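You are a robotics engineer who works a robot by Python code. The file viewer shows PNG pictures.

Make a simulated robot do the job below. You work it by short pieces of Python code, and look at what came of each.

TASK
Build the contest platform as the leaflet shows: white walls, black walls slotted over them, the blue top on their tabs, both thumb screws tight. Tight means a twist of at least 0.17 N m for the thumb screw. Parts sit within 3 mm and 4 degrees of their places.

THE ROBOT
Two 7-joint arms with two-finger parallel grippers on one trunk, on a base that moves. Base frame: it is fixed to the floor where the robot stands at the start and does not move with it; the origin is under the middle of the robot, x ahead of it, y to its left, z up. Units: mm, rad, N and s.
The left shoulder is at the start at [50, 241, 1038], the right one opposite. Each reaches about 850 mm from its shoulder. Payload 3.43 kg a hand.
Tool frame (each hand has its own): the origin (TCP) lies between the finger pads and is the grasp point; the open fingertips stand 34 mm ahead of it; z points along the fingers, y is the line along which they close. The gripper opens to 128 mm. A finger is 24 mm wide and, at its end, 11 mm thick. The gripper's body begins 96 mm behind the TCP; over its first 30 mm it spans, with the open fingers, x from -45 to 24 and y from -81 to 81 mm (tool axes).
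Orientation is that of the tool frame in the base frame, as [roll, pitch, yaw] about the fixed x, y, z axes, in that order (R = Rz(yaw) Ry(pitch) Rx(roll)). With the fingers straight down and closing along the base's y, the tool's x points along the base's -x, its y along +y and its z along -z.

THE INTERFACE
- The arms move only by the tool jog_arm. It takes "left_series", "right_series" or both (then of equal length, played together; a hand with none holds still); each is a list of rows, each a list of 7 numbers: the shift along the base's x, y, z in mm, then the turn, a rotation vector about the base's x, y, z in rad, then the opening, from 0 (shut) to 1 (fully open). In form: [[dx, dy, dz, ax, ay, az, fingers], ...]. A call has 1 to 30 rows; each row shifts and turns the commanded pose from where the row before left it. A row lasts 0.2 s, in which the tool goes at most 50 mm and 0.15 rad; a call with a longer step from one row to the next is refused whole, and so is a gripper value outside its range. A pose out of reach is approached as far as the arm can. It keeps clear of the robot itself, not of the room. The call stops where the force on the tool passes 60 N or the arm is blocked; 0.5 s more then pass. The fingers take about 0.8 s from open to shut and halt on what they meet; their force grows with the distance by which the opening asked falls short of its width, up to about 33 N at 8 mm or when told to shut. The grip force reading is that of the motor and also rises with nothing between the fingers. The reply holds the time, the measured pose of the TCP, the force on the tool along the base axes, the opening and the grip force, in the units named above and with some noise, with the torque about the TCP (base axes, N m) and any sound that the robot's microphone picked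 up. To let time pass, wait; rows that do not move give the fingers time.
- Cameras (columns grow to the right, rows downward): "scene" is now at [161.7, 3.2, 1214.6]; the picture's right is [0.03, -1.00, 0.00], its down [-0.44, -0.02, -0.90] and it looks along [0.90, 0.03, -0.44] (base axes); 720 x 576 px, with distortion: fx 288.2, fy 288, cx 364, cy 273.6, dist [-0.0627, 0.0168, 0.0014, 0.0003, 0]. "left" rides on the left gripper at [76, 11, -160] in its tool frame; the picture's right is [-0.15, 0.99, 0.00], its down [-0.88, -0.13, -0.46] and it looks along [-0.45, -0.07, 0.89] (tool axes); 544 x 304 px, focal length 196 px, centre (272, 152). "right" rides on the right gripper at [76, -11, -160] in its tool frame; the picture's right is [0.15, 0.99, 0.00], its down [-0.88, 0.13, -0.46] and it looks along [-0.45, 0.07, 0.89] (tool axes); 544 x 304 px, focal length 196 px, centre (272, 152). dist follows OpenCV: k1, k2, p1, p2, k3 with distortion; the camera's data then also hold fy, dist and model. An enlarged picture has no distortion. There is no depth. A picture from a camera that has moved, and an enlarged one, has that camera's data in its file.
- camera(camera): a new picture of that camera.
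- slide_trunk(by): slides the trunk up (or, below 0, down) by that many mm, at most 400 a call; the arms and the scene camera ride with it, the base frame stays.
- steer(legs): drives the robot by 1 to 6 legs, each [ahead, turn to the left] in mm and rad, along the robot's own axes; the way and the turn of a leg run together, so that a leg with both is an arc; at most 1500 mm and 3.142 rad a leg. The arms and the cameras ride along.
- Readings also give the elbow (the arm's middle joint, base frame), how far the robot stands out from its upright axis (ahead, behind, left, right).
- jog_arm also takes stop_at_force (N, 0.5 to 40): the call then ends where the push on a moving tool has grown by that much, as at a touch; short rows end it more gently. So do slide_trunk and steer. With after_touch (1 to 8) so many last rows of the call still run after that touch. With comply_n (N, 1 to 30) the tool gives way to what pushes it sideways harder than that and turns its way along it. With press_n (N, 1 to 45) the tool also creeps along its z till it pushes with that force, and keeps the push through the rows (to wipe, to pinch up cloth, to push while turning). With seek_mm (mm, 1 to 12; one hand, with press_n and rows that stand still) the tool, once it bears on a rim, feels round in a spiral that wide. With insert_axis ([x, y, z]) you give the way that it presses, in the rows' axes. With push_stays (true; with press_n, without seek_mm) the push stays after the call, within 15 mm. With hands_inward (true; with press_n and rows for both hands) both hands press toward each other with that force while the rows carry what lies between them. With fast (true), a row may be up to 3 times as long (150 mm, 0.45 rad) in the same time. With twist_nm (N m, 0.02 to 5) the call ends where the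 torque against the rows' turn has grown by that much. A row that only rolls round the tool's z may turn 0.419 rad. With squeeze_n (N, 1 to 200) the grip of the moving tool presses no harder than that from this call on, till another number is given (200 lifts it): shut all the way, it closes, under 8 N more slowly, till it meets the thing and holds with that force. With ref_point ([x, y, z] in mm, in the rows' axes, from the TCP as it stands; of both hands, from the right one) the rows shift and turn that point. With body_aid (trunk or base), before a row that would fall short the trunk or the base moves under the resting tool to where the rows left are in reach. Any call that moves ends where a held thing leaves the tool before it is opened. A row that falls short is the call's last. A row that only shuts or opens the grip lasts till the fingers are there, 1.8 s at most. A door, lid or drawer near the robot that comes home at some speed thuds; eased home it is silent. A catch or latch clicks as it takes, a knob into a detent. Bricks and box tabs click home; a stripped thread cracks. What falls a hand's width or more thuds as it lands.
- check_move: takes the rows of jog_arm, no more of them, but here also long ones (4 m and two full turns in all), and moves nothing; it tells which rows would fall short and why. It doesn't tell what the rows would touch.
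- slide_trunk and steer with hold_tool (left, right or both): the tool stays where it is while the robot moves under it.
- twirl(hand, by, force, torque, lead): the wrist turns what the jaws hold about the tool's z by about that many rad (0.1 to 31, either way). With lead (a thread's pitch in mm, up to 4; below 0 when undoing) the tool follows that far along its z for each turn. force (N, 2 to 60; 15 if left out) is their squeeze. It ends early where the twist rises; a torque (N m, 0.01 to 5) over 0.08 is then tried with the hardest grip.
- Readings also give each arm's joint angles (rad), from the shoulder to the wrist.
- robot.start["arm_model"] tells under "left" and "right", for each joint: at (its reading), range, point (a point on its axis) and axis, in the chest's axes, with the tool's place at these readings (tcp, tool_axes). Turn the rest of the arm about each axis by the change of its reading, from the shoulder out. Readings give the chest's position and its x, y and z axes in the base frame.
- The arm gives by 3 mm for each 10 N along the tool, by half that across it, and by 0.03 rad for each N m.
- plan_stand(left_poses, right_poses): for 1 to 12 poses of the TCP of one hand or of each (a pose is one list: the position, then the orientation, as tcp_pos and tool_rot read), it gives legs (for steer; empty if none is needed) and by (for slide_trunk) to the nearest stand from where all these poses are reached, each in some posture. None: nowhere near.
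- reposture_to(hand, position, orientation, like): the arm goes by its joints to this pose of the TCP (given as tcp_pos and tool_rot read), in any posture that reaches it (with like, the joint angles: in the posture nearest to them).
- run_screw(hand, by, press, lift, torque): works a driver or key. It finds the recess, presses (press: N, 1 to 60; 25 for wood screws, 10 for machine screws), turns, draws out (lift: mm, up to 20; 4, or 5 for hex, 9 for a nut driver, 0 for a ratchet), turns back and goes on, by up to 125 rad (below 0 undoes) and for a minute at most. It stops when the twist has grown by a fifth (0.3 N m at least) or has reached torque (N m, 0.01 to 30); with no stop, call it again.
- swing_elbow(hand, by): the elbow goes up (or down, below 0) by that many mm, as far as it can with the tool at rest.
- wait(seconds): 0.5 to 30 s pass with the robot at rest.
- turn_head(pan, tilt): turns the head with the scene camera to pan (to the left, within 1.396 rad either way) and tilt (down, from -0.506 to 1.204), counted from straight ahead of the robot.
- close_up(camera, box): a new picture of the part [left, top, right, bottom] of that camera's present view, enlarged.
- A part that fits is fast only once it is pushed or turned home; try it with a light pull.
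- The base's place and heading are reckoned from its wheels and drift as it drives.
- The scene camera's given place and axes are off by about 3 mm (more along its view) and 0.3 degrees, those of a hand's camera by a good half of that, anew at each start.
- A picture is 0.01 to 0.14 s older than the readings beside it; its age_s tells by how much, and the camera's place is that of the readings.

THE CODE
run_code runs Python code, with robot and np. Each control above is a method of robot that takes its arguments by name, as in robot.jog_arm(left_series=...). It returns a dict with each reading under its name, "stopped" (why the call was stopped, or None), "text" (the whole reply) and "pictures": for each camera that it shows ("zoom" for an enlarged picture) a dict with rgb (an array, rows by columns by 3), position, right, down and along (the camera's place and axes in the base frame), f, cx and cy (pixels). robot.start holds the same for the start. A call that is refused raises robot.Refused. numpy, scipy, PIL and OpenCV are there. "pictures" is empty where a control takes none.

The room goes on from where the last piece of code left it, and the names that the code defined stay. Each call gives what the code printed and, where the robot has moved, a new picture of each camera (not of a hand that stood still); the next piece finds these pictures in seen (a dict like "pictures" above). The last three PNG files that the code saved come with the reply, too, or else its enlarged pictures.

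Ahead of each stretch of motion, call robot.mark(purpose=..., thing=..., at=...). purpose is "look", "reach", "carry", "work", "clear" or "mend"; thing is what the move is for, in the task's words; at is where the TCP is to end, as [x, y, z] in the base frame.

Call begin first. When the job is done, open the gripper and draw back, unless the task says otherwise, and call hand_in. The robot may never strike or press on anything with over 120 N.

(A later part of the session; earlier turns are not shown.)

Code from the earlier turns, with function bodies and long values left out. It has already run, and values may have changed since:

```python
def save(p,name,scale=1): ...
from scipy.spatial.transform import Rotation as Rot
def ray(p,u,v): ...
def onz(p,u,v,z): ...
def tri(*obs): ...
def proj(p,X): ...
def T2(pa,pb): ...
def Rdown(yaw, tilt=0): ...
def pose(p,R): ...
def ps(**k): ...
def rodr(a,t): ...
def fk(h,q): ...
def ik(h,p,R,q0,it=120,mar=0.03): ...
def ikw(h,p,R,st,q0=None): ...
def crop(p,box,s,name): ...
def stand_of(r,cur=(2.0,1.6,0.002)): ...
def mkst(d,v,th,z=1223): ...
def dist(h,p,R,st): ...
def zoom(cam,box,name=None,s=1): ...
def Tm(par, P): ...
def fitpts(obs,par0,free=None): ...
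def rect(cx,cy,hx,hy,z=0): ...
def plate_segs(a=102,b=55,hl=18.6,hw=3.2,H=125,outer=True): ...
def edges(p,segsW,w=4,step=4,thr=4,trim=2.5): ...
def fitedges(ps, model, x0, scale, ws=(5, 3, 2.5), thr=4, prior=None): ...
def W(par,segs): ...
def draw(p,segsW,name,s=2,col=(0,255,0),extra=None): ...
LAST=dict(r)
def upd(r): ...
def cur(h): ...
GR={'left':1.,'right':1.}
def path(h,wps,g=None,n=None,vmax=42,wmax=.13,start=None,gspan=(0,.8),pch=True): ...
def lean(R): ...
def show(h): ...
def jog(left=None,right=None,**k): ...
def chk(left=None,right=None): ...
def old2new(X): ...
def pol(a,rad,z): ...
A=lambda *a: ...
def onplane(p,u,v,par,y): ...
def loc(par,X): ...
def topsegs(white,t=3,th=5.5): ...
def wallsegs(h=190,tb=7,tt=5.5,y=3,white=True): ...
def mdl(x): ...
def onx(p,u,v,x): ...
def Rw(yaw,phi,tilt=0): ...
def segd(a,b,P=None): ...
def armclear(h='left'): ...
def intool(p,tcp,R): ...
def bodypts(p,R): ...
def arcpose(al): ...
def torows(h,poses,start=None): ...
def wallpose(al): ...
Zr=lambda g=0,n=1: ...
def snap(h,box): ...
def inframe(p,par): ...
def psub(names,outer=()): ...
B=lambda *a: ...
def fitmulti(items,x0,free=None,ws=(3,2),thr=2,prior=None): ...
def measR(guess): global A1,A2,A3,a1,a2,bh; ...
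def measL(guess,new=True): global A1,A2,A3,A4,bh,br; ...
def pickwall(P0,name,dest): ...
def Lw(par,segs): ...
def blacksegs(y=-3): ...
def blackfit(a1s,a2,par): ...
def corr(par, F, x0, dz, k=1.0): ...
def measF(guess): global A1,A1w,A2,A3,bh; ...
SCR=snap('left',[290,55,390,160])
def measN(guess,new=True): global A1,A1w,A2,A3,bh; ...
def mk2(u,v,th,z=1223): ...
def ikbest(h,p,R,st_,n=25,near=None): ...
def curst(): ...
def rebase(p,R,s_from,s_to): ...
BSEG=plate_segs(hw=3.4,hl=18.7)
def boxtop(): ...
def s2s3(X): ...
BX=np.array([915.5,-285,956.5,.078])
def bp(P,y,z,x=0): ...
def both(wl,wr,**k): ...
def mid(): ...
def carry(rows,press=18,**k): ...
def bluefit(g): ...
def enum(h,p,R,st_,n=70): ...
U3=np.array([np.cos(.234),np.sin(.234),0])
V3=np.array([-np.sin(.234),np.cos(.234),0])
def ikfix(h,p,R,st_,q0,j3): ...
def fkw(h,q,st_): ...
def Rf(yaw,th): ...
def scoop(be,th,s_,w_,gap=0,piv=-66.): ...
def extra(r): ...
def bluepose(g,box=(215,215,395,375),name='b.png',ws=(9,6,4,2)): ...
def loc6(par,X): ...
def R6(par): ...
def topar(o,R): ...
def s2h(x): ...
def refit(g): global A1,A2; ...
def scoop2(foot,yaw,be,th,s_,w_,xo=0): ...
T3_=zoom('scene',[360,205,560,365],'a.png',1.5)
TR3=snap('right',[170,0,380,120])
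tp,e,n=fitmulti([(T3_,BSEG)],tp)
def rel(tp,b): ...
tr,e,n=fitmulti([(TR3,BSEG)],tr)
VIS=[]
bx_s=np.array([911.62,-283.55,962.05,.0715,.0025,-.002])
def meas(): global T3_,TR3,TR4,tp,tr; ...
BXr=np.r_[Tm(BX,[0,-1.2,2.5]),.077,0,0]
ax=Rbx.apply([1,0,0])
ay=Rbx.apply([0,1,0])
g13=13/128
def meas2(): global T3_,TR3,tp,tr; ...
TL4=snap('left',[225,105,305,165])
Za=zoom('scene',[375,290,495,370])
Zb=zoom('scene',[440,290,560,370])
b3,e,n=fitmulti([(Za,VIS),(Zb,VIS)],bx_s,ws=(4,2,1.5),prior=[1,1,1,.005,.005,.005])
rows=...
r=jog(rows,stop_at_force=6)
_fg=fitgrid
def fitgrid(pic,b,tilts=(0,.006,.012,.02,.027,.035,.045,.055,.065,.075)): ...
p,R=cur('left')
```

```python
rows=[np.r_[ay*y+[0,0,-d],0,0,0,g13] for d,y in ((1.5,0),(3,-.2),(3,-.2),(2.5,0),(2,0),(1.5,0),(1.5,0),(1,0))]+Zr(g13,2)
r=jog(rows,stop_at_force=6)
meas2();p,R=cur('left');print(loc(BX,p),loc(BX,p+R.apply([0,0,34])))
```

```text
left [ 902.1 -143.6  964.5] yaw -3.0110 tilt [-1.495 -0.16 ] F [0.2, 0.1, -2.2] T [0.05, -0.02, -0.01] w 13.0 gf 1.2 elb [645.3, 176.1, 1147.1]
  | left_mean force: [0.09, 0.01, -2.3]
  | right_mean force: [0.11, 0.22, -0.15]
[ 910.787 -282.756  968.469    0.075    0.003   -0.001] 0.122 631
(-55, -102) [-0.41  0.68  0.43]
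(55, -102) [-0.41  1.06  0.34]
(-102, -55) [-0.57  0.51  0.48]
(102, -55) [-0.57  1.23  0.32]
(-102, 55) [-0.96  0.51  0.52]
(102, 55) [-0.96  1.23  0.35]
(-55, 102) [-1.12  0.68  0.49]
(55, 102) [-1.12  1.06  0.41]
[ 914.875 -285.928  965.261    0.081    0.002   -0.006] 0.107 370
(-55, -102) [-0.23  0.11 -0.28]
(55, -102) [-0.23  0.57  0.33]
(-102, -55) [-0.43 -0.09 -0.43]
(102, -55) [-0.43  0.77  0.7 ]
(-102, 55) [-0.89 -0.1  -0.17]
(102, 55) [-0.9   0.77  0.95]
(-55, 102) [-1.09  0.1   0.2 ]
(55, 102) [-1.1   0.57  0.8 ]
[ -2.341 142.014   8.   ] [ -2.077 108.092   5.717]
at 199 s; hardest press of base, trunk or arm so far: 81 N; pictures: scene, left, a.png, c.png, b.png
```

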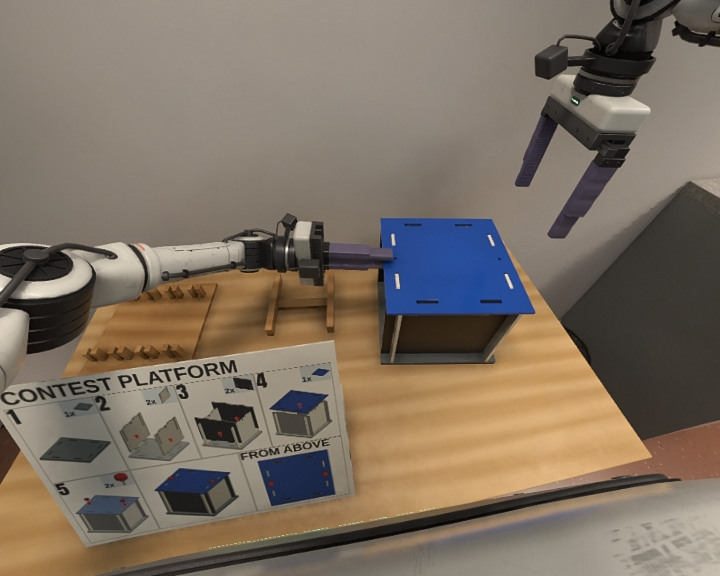

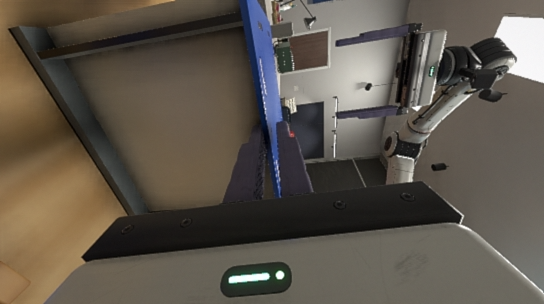

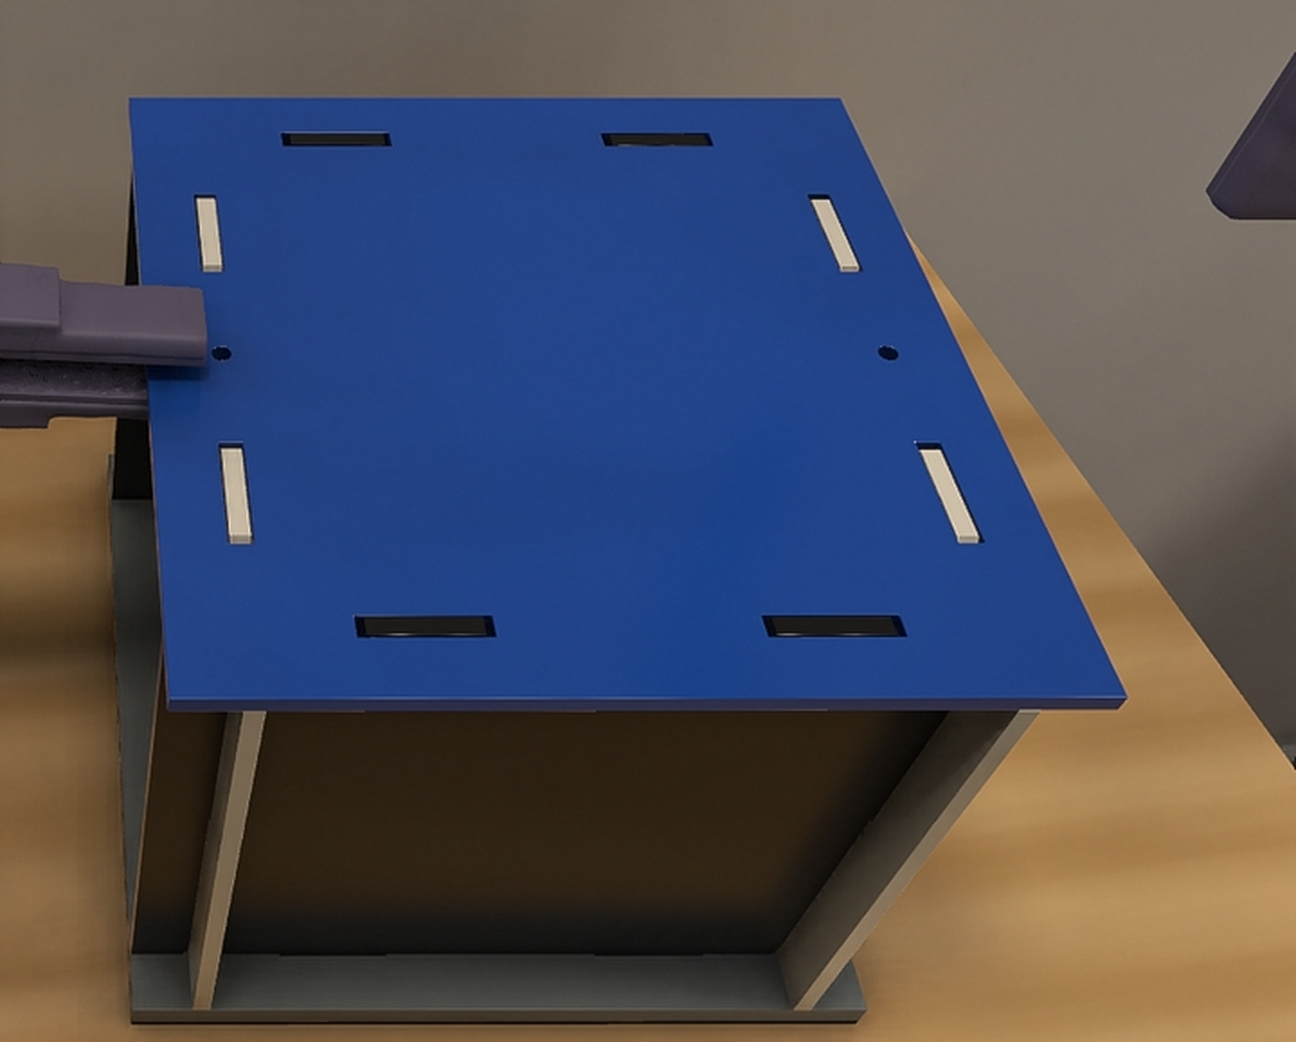

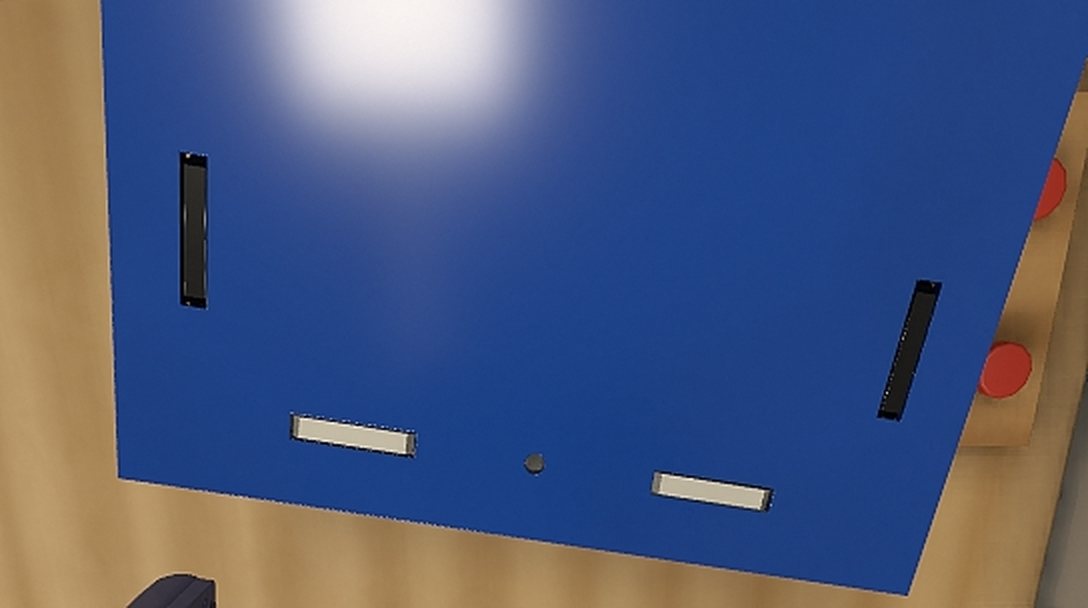

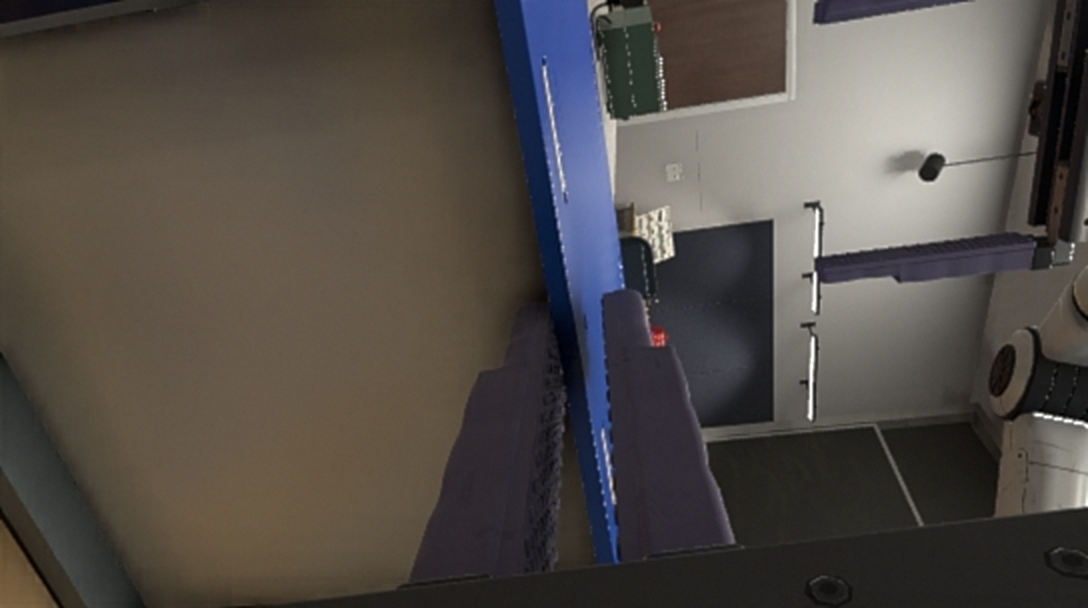

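```python
SR=snap('right',[335,5,405,100]);save(SR,'a.png',2.5)
SRf=snap('right',[0,0,544,304]);save(SRf,'b.png',2)
print(SR['rgb'].shape)
```

```text
(304, 544, 3)
at 199 s; hardest press of base, trunk or arm so far: 81 N; pictures: a.png, b.png
```

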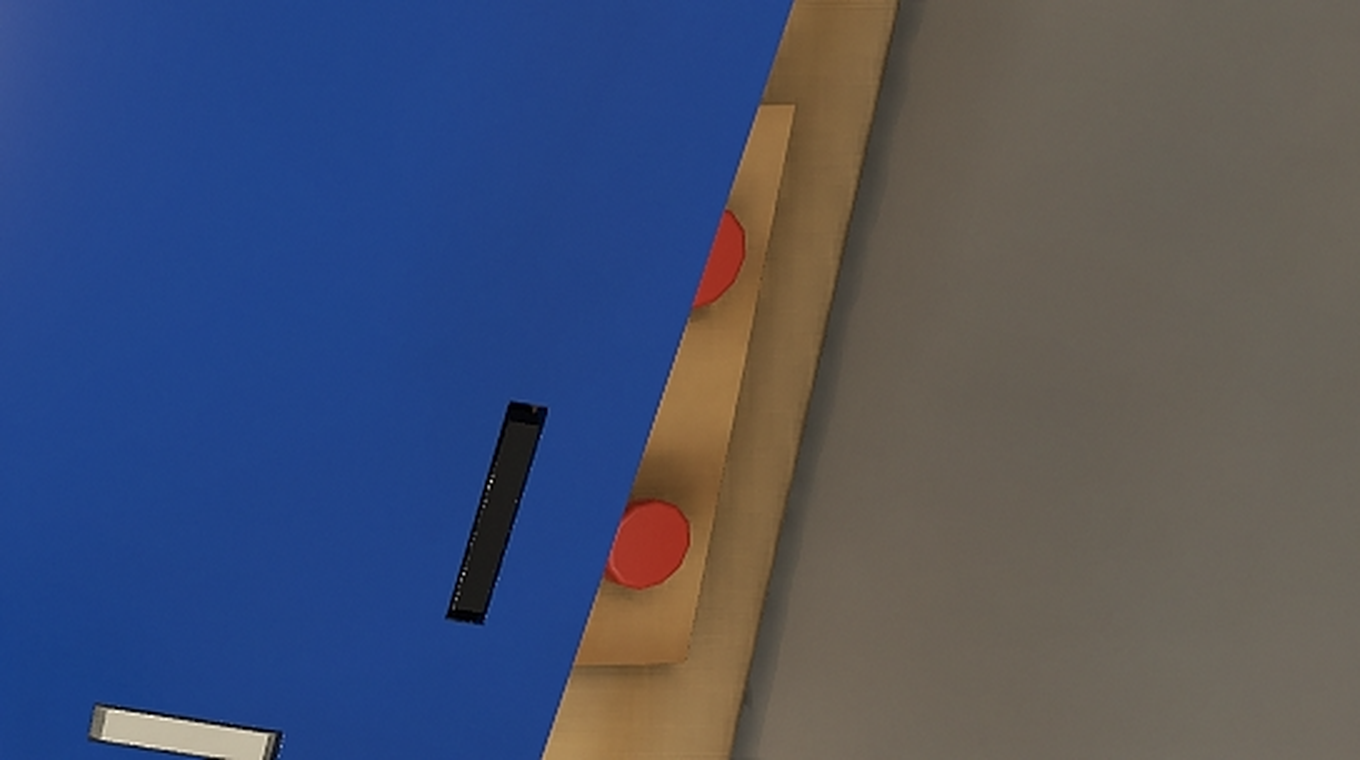

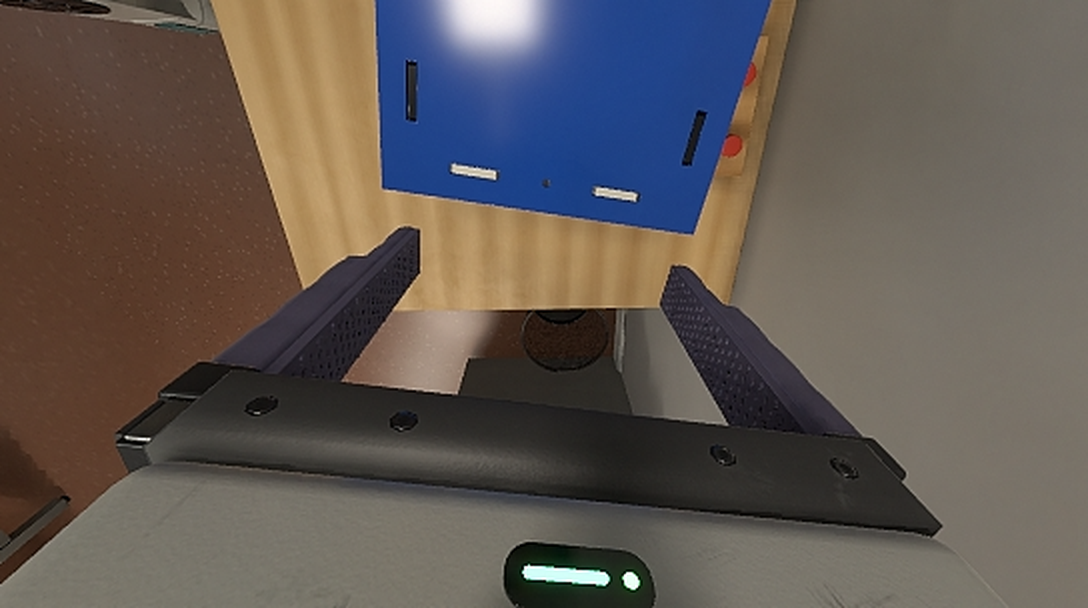

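```python
uv=lambda X:np.array([X[:2]@U3[:2],X[:2]@V3[:2],X[2]]).round(1)
for z in (790,800,810):
    k1=onz(SR,651/2.5,544/2.5,z);k2=onz(SR,704/2.5,255/2.5,z)
    print(z,k1,loc(BX,k1),uv(k1),k2,loc(BX,k2),uv(k2),'dia',np.linalg.norm(onz(SR,661/2.5,500/2.5,z)-onz(SR,641/2.5,589/2.5,z)))
for q in ((898,2),(732,758)): X=onz(SR,q[0]/2.5,q[1]/2.5,761);print('table far edge',uv(X),loc(BX,X))
for q in ((212,2),(303,288),(400,310),(660,308)): X=onz(SRf,q[0]/2,q[1]/2,761);print('table',uv(X))
for q in ((468,359),(610,362)): X=onz(SRf,q[0]/2,q[1]/2,0);print('cab floor',uv(X))
for q in ((617,312),(617,368)): X=onz(SRf,q[0]/2,q[1]/2,0);print('skirting',uv(X))
for q in ((65,500),(215,32),(80,14)): X=onz(SRf,q[0]/2,q[1]/2,0);print('floor thing',uv(X))
K1=onz(SR,651/2.5,544/2.5,800);K2=onz(SR,704/2.5,255/2.5,800)
def pose(p,R): return [float(v) for v in np.r_[p,R.as_euler('xyz')]]
PP=[pose(K1+[0,0,22],Rdown(.12)),pose(K2+[0,0,22],Rdown(.12)),pose(K1+[0,0,230],Rdown(.12)),pose(bp(BX,102,1000),Rdown(.12)),pose(bp(BX,-102,1000),Rdown(.12))]
st=curst()
for h in ('left','right'):
    r=robot.plan_stand(**{h+'_poses':PP});print(h,r['text'][:400])
    if r.get('legs') is not None:
        s=stand_of(r,st[:3]);print(uv(np.array(s)),s[2]-.234)
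save(SCR,'c.png',2)
```

```text
790 [1131.552 -327.411  790.   ] [ 212.09   -59.117 -166.5  ] [1024.8 -580.9  790. ] [1113.693 -257.595  790.   ] [ 199.726   11.879 -166.5  ] [1023.6 -508.8  790. ] dia 23.926200906522027
800 [1126.964 -327.586  800.   ] [ 207.502  -58.934 -156.5  ] [1020.3 -580.   800. ] [1109.472 -259.206  800.   ] [ 195.392   10.601 -156.5  ] [1019.1 -509.4  800. ] dia 23.43379092696822
810 [1122.375 -327.761  810.   ] [ 202.914  -58.75  -146.5  ] [1015.8 -579.1  810. ] [1105.251 -260.818  810.   ] [ 191.059    9.323 -146.5  ] [1014.7 -510.   810. ] dia 22.941380947414324
table far edge [1075.1 -448.9  761. ] [ 241.27    79.056 -195.5  ]
table far edge [1078.  -648.3  761. ] [ 275.099 -117.459 -195.5  ]
table [ 457.  -439.2  761. ]
table [ 459.5 -771.1  761. ]
table [ 592.8 -807.6  761. ]
table [ 977.7 -806.4  761. ]
cab floor [  507.2 -1425.5     0. ]
cab floor [ 1065.4 -1443.1     0. ]
skirting [ 1075.2 -1219.8    -0. ]
skirting [ 1095.3 -1472.2     0. ]
floor thing [-1526.6 -2240.6     0. ]
floor thing [ -75.8 -359.2   -0. ]
floor thing [-417.1 -318.3    0. ]
left legs: [[0.0, 1.25], [-237.2, 0.0], [0.0, -2.82]]
by: -100.0
[ 239.7 -475.6   -1.3] -1.5835196976967447
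right legs: [[0.0, 1.326], [-309.2, 0.0], [0.0, 0.244]]
by: -100.0
[ 238.5 -550.5    1.8] 1.5564803023032552
at 199 s; hardest press of base, trunk or arm so far: 81 N; pictures: scene, c.png
```

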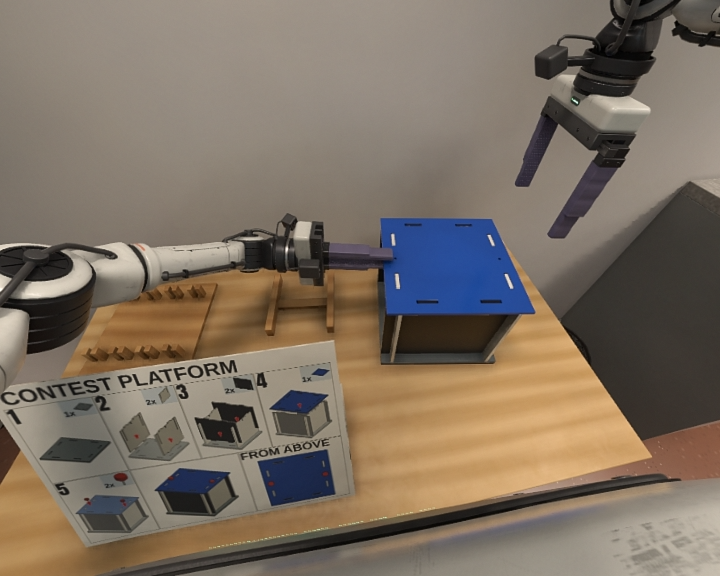

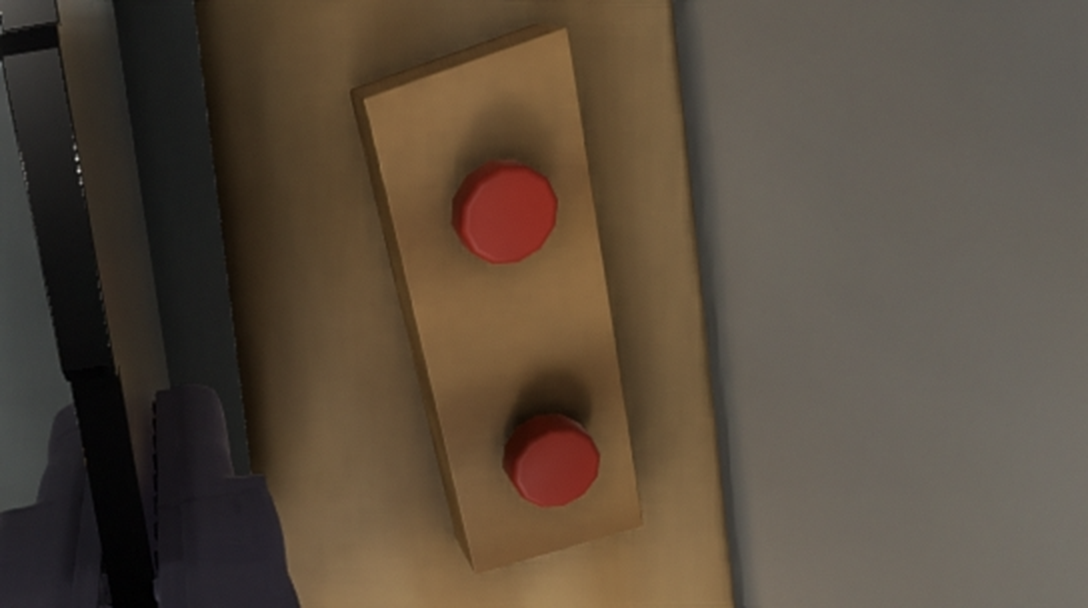

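```python
st=curst();p,R=cur('left')
rw=lambda x,y,z:np.r_[Rot.from_euler('z',st[2]).apply([x,y,0])[:2]+st[:2],z]
PL=rw(440,110,1150)
wps=[(p+ay*28+[0,0,-1],None),(p+ay*75+[-10,0,55],None),(PL,Rf(.45,.07))]
rows=[[0,0,-1.5,0,0,0,22/128],[0,0,-.5,0,0,0,28/128]]
GR['left']=28/128
rows+=path('left',wps,g=1,start=(p+[0,0,-2],R),vmax=34)
GR['left']=g13
print(len(rows));chk(rows,None)
def sim(h,rows,st_,q=None):
    p,R=cur(h);q=np.array(LAST[h+'_joint angles']) if q is None else q
    for w in rows:
        p=p+w[:3];R=Rot.from_rotvec(w[3:6])*R
        q,e,el=ikw(h,p,R,st_,q);P=fkw(h,q,st_)[2]
        print(p.round(0),q.round(2),round(e,4),el.round(0),segd(P[1],el),segd(el,P[5]),segd(P[5],p))
sim('left',rows,st)
legs=[[-50,.35],[-28,.45],[-15,.75],[-180,0],[0,-.54]]
s=st[:3]
for l in legs:
    s=stand_of({'legs':[l]},s);th=s[2]-.234;print(uv(np.array(s)),th,461-uv(np.array(s))[0],105*np.cos(th)+185*np.sin(th))
```

```text
13
every row is in reach
[ 902. -144.  963.] [ 1.36  0.17 -2.18  0.84  0.55  1.12 -0.65] 0.0 [ 647.  176. 1147.] 121 108 218
[ 902. -144.  962.] [ 1.36  0.17 -2.18  0.84  0.55  1.12 -0.65] 0.0 [ 647.  176. 1146.] 121 107 218
[ 901. -130.  963.] [ 1.36  0.19 -2.18  0.84  0.54  1.14 -0.65] 0.0005 [ 645.  183. 1148.] 122 108 218
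[ 898. -104.  968.] [ 1.38  0.25 -2.19  0.87  0.53  1.17 -0.65] 0.0001 [ 640.  199. 1154.] 128 113 216
[893. -84. 995.] [ 1.46  0.33 -2.2   0.99  0.53  1.16 -0.64] 0.0001 [ 633.  223. 1177.] 151 131 207
[ 885.  -66. 1022.] [ 1.54  0.41 -2.21  1.09  0.52  1.15 -0.62] 0.0001 [ 623.  244. 1200.] 173 148 200
[ 873.  -47. 1047.] [ 1.61  0.5  -2.22  1.22  0.52  1.12 -0.61] 0.0001 [ 607.  268. 1221.] 193 160 193
[ 858.  -28. 1071.] [ 1.69  0.62 -2.24  1.37  0.52  1.05 -0.61] 0.0001 [ 582.  295. 1242.] 214 167 187
[ 840.  -10. 1093.] [ 1.78  0.74 -2.26  1.54  0.52  0.96 -0.61] 0.0001 [ 551.  320. 1259.] 234 168 180
[ 819.    6. 1114.] [ 1.87  0.88 -2.29  1.71  0.51  0.86 -0.61] 0.0001 [ 512.  343. 1271.] 256 164 174
[ 795.   20. 1134.] [ 1.97  1.03 -2.33  1.88  0.5   0.74 -0.6 ] 0.0001 [ 467.  363. 1277.] 278 157 159
[ 779.   29. 1146.] [ 2.05  1.13 -2.36  1.99  0.48  0.66 -0.57] 0.0001 [ 435.  372. 1277.] 292 153 153
[ 772.   32. 1150.] [ 2.09  1.17 -2.38  2.03  0.46  0.63 -0.56] 0.0 [ 422.  375. 1276.] 297 152 152
[ 268.4 -259.6    0.6] 0.3364803023032551 192.60000000000002 160.19273476999226
[ 244.9 -274.4    1. ] 0.7864803023032552 216.1 205.12206148712232
[ 239.1 -287.8    1.8] 1.5364803023032552 221.9 188.49355909160408
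[ 232.9 -467.7    1.8] 1.5364803023032552 228.1 188.49355909160408
[ 232.9 -467.7    1.2] 0.9964803023032551 228.1 212.361725054379
at 199 s; hardest press of base, trunk or arm so far: 81 N; pictures: scene
```

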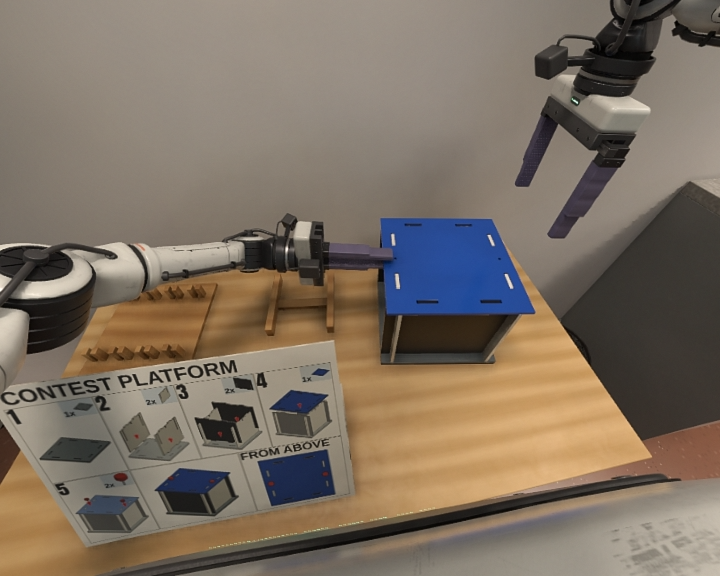

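```python
PL=rw(440,110,1170)
wps=[(p+ay*28+[0,0,-1],None),(p+ay*75+[-10,0,55],None),(PL,Rf(.45,.07))]
rows=[[0,0,-1.0,0,0,0,22/128],[0,0,-.5,0,0,0,28/128]]
GR['left']=28/128
rows+=path('left',wps,g=1,start=(p+[0,0,-1.5],R),vmax=34)
GR['left']=g13
if 'every row' in chk(rows,None)['text']:
    robot.mark(purpose='clear',thing='blue top',at=[float(v) for v in PL])
    jog(rows);armclear()
    meas2()
```

```text
every row is in reach
Traceback (most recent call last):
  File "code106", line 7, in <module>
    if 'every row' in chk(rows,None)['text']:
                      ~~~~~~~~~~~~~~^^^^^^^^
TypeError: string indices must be integers, not 'str'
at 199 s; hardest press of base, trunk or arm so far: 81 N; pictures: scene
```

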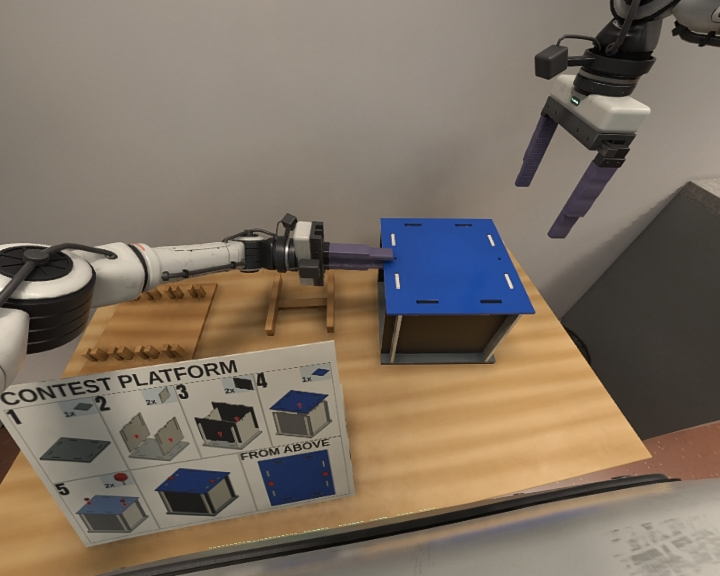

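```python
robot.mark(purpose='clear',thing='blue top',at=[float(v) for v in PL])
jog(rows);armclear()
T3_=zoom('scene',[360,205,560,365],'a.png',1.5);tp,e,n=fitgrid(T3_,bx_s);print(tp,e,n);rel(tp,bx_s)
TR3=snap('right',[170,0,380,120]);tr,e,n=fitgrid(TR3,BXr);print(tr,e,n)
SR=snap('right',[335,5,405,100]);SRb=inframe(SR,np.r_[tr[:4],0,0])
print(LAST['stands out'])
```

```text
left [ 773.2   33.5 1168.7] yaw -2.6926 tilt [-1.356 -0.653] F [-0.8, -0.5, 0.3] T [0.04, 0.03, 0.03] w 128.2 gf 0.0 elb [413.1, 376.9, 1261.7]
leaflet clearance upper/fore/hand 294 168 169 q [1.977, 1.222, -2.173, 2.037, 0.291, 0.593, -0.36]
[ 910.699 -282.628  968.661    0.075    0.003   -0.001] 0.11 638
(-55, -102) [-0.54  0.84  0.65]
(55, -102) [-0.54  1.17  0.54]
(-102, -55) [-0.68  0.7   0.7 ]
(102, -55) [-0.68  1.31  0.5 ]
(-102, 55) [-1.01  0.7   0.72]
(102, 55) [-1.01  1.31  0.52]
(-55, 102) [-1.15  0.84  0.68]
(55, 102) [-1.15  1.17  0.57]
[ 915.139 -285.822  965.215    0.08     0.002   -0.001] 0.113 365
[576.0, 280.0, 596.0, 549.0]
at 203 s; hardest press of base, trunk or arm so far: 81 N; pictures: scene, left, a.png
```

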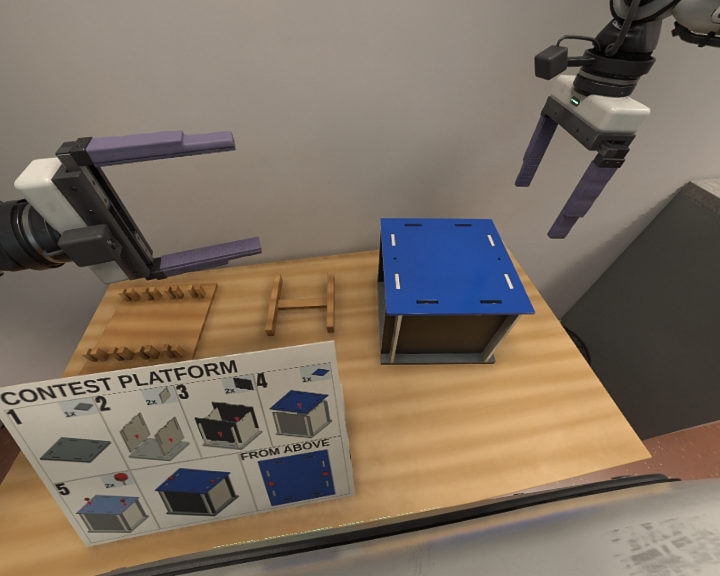

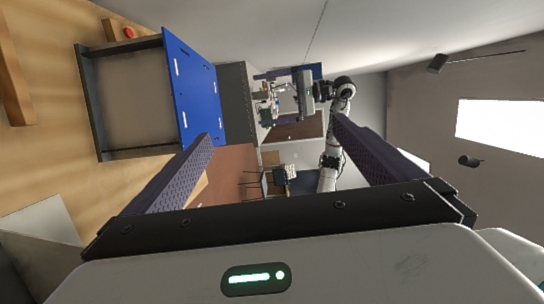

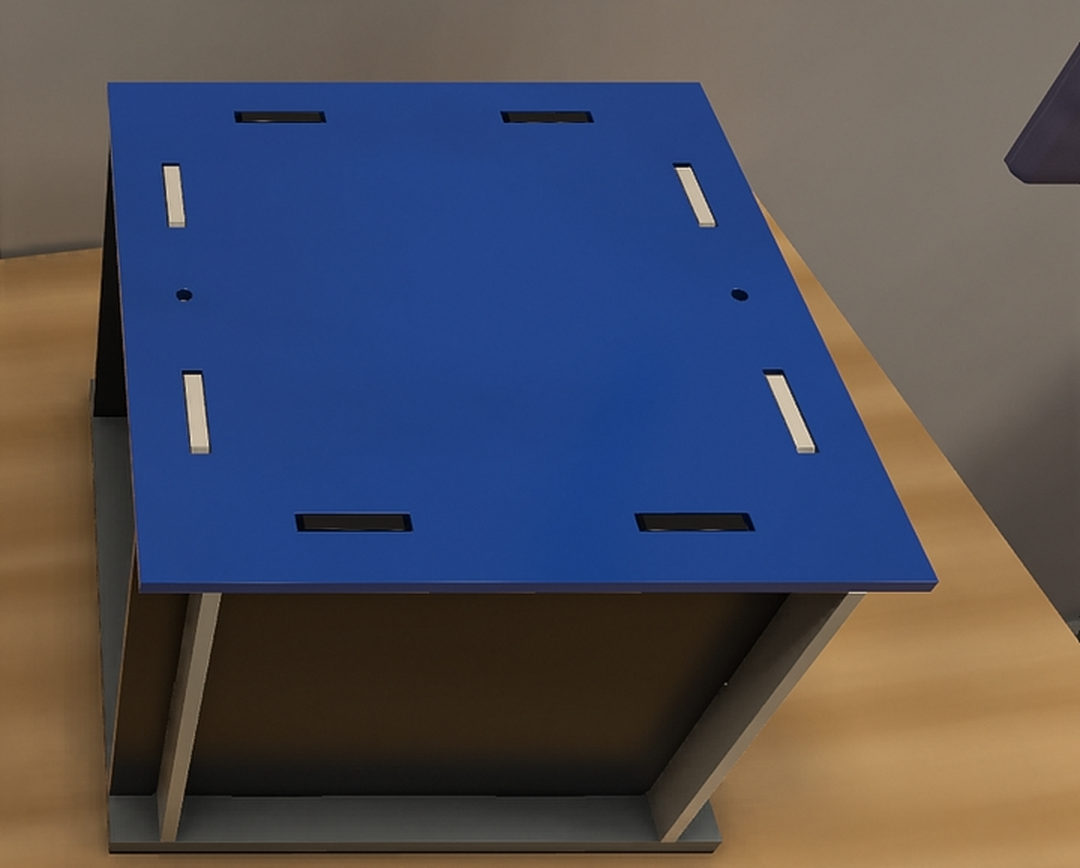

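```python
SLs=snap('left',[100,15,154,45]);save(SLs,'a.png',2.5)
SLb=snap('left',[60,15,240,170]);save(SLb,'b.png',2.5)
```

```text
at 203 s; hardest press of base, trunk or arm so far: 81 N; pictures: a.png, b.png
```

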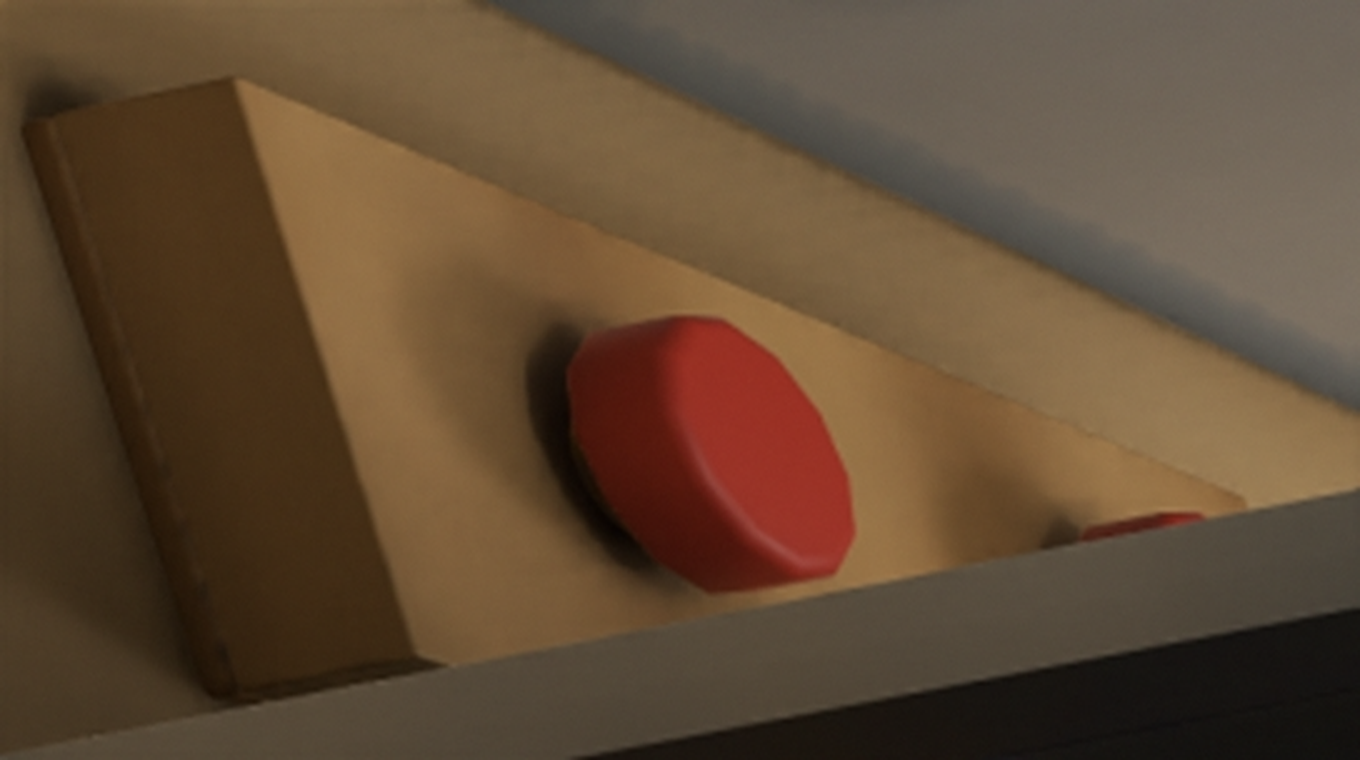

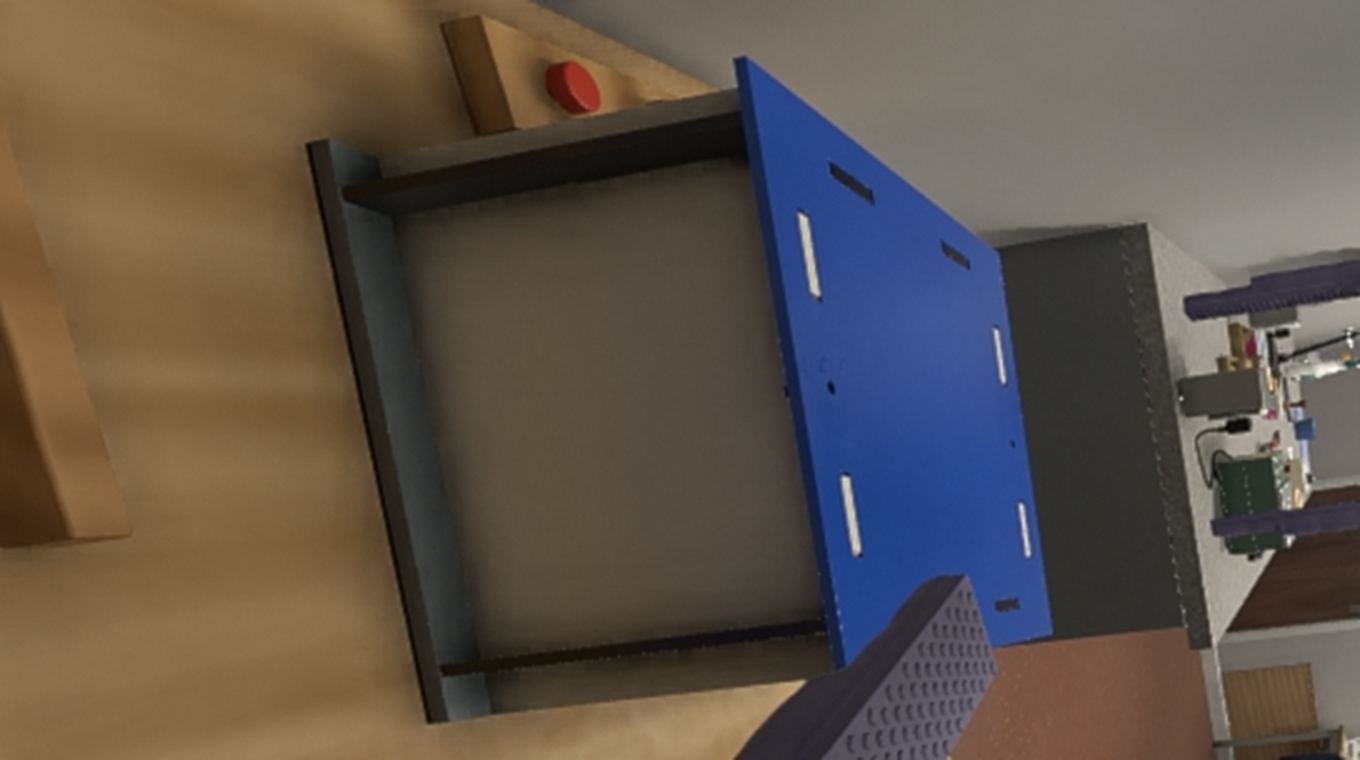

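```python
obs=[(SLb,(125,125,0),(746/2.5,57/2.5)),(SLb,(125,-125,0),(1000/2.5,250/2.5)),(SLb,(-125,-125,0),(1052/2.5,634/2.5)),(SLb,(0,102,0),(831/2.5,387/2.5)),(SLb,(0,-102,0),(1013/2.5,443/2.5)),(SLb,(-55,102,0),(851/2.5,515/2.5))]
tl,e=fitpts(obs,tr);print(tl,e);tl,e,n=fitmulti([(SLb,BSEG)],tl,ws=(2,1.5));print(tl,e,n)
a=inframe(SLs,tl);b=inframe(SR,tr)
s=2.5
kt,e=tri((a,762/s,444/s),(b,704/s,255/s));print('knob top',kt,e)
c1,e=tri((a,236/s,78/s),(b,795/s,105/s));print('block corner far-left',c1,e)
c2,e=tri((a,1243/s,497/s),(b,687/s,661/s));print('block corner far-right',c2,e)
c3=onz(a,415/s,657/s,c1[2]);print(c3)
def circ(c,r,n=24): 
    t=np.linspace(0,2*np.pi,n+1);P=np.array(c)+np.c_[r*np.cos(t),r*np.sin(t),0*t];return [(P[i],P[i+1]) for i in range(n)]
draw(a,circ(kt,12)+circ(kt-[0,0,12],12)+[(c1,c1-[0,0,24])],'a.png',2.5,extra=circ(np.r_[kt[:2],c1[2]],8))
KN2=kt;KN1=onz(b,651/s,544/s,kt[2]);print(KN1,np.linalg.norm(KN1-KN2))
for q in ((490,3),(1358,412)):print('table edge',onz(a,q[0]/s,q[1]/s,-204))
for q in ((898,2),(732,758)):print('table edge',onz(b,q[0]/s,q[1]/s,-204))
```

```text
[ 916.837 -286.697  960.171    0.085   -0.003   -0.001] 0.34831180270259426
[ 916.429 -286.487  960.321    0.079   -0.002    0.005] 0.057 214
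knob top [ 194.905   10.623 -163.306] [0.21, 0.21]
block corner far-left [ 213.181   48.617 -180.317] [0.49, 0.49]
block corner far-right [ 237.708  -88.759 -180.604] [0.4, 0.4]
[ 164.412   40.269 -180.317]
[ 206.645  -58.698 -163.306] 70.30826088321169
table edge [ 258.04   -12.501 -204.   ]
table edge [ 280.59  -149.304 -204.   ]
table edge [ 241.29    78.995 -204.   ]
table edge [ 274.854 -117.443 -204.   ]
at 203 s; hardest press of base, trunk or arm so far: 81 N; pictures: a.png
```

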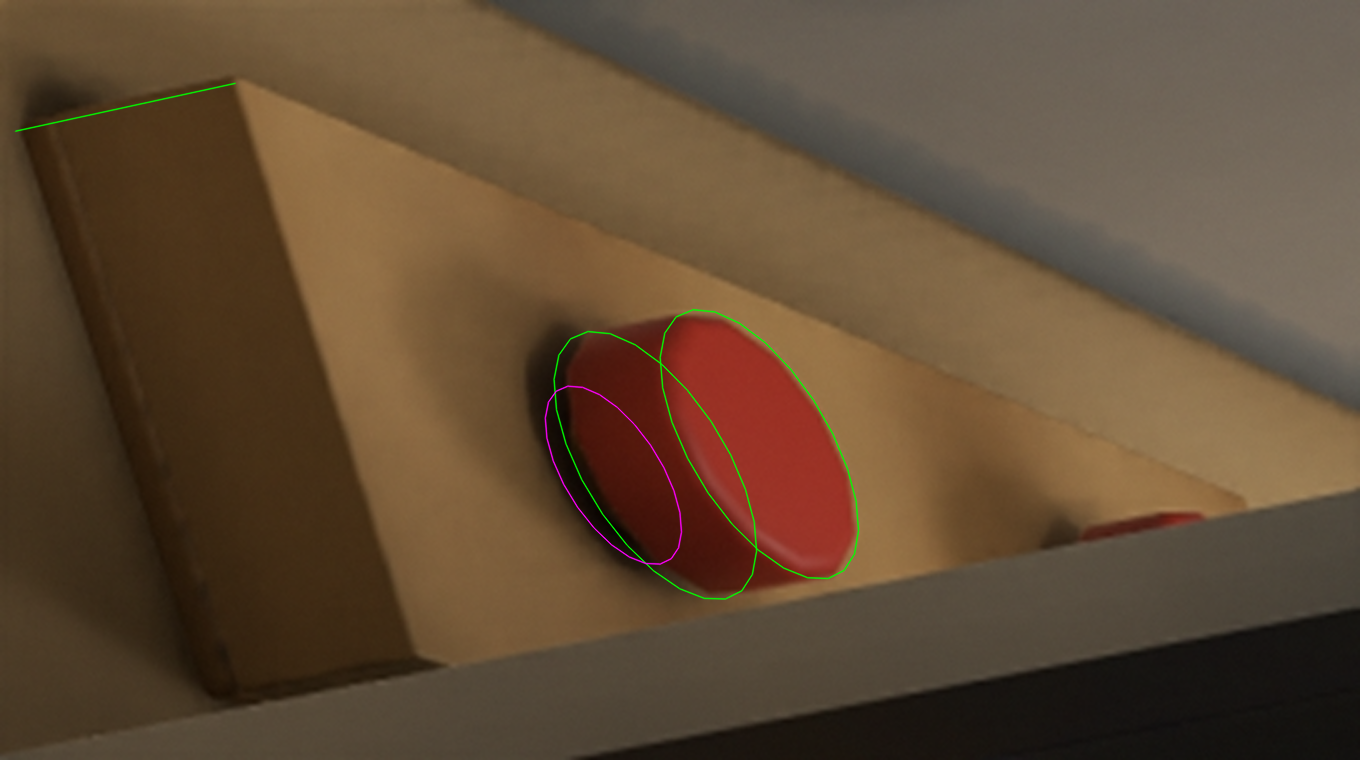

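```python
st=curst()
legs=[[-47,.35],[-27,.45],[-15,.77],[-185,0],[0,-.55]]
s=st[:3]
for l in legs:
    s=stand_of({'legs':[l]},s);th=s[2]-.234;print(uv(np.array(s)),round(th,2),461-uv(np.array(s))[0],round(105*np.cos(th)+185*np.sin(th)))
sn=(*s,st[3])
for k in (KN1,KN2):print(dist('right',Tm(tr,k)+[0,0,20],Rdown(.2),sn))
p,R=cur('right');pe=Tm([sn[0],sn[1],0,sn[2]],loc(np.array([st[0],st[1],0,st[2]]),p))
robot.mark(purpose='reach',thing='thumb screw',at=[float(v) for v in pe])
r=upd(robot.steer(legs=legs));print(r['stopped'],LAST['robot x, y, heading']);extra(r)
r=upd(robot.turn_head(pan=-1.0,tilt=.7));extra(r)
show('right');show('left')
```

```text
[ 271.3 -259.1    0.6] 0.34 189.7 160
[ 248.6 -273.3    1. ] 0.79 212.4 205
[ 242.9 -286.8    1.8] 1.56 218.1 186
[ 240.3 -471.8    1.8] 1.56 220.7 186
[ 240.3 -471.8    1.2] 1.01 220.7 212
573.2810514165183
574.0235498540028
None [352.1, -397.6, 1.261]
right [ 839.8  -36.4 1116.3] yaw -0.4466 tilt [0.001 0.004] F [0.3, -0.1, 0.0] T [-0.01, 0.0, 0.0] w 128.1 gf 0.0 elb [876.4, -331.4, 1323.5]
left [ 381.6   55.7 1170.4] yaw -1.6659 tilt [-0.131 -1.5  ] F [-0.2, 0.0, -0.5] T [0.02, -0.01, 0.02] w 128.2 gf 0.0 elb [-102.2, -81.1, 1261.3]
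at 213 s; hardest press of base, trunk or arm so far: 81 N; pictures: scene, right, left
```

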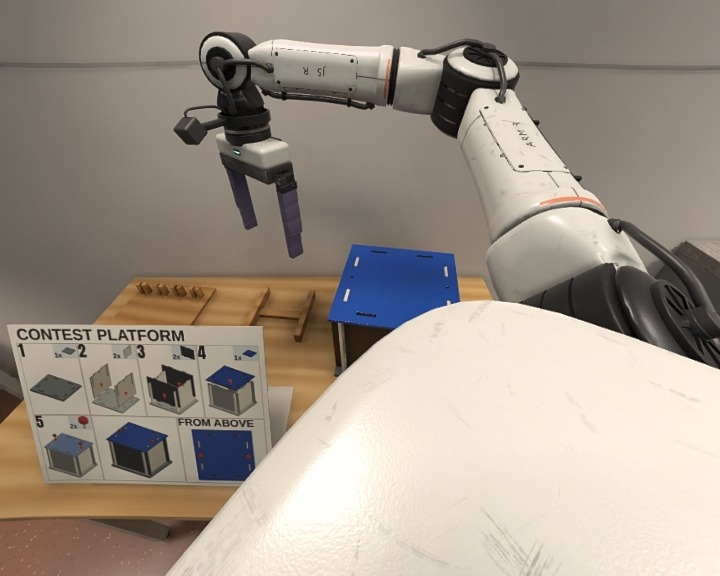

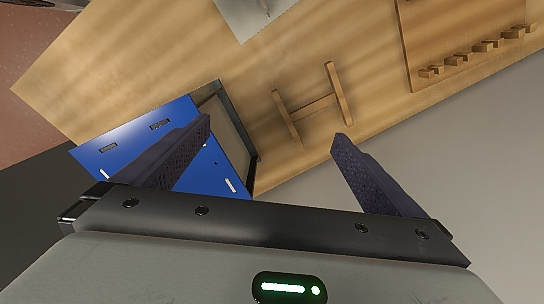

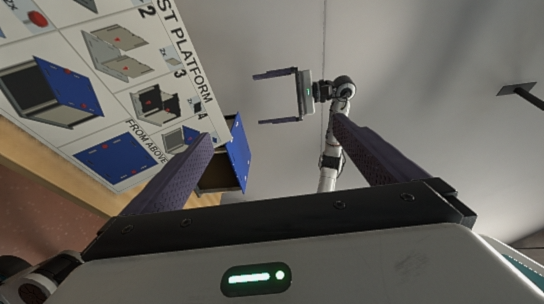

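```python
A_=zoom('scene',[320,225,470,345],'a.png',1.5)
B_=snap('right',[60,80,270,205]);save(B_,'b.png',2.5)
C_=snap('left',[190,105,290,200]);save(C_,'c.png',2.5)
```

```text
at 213 s; hardest press of base, trunk or arm so far: 81 N; pictures: a.png, b.png, c.png
```

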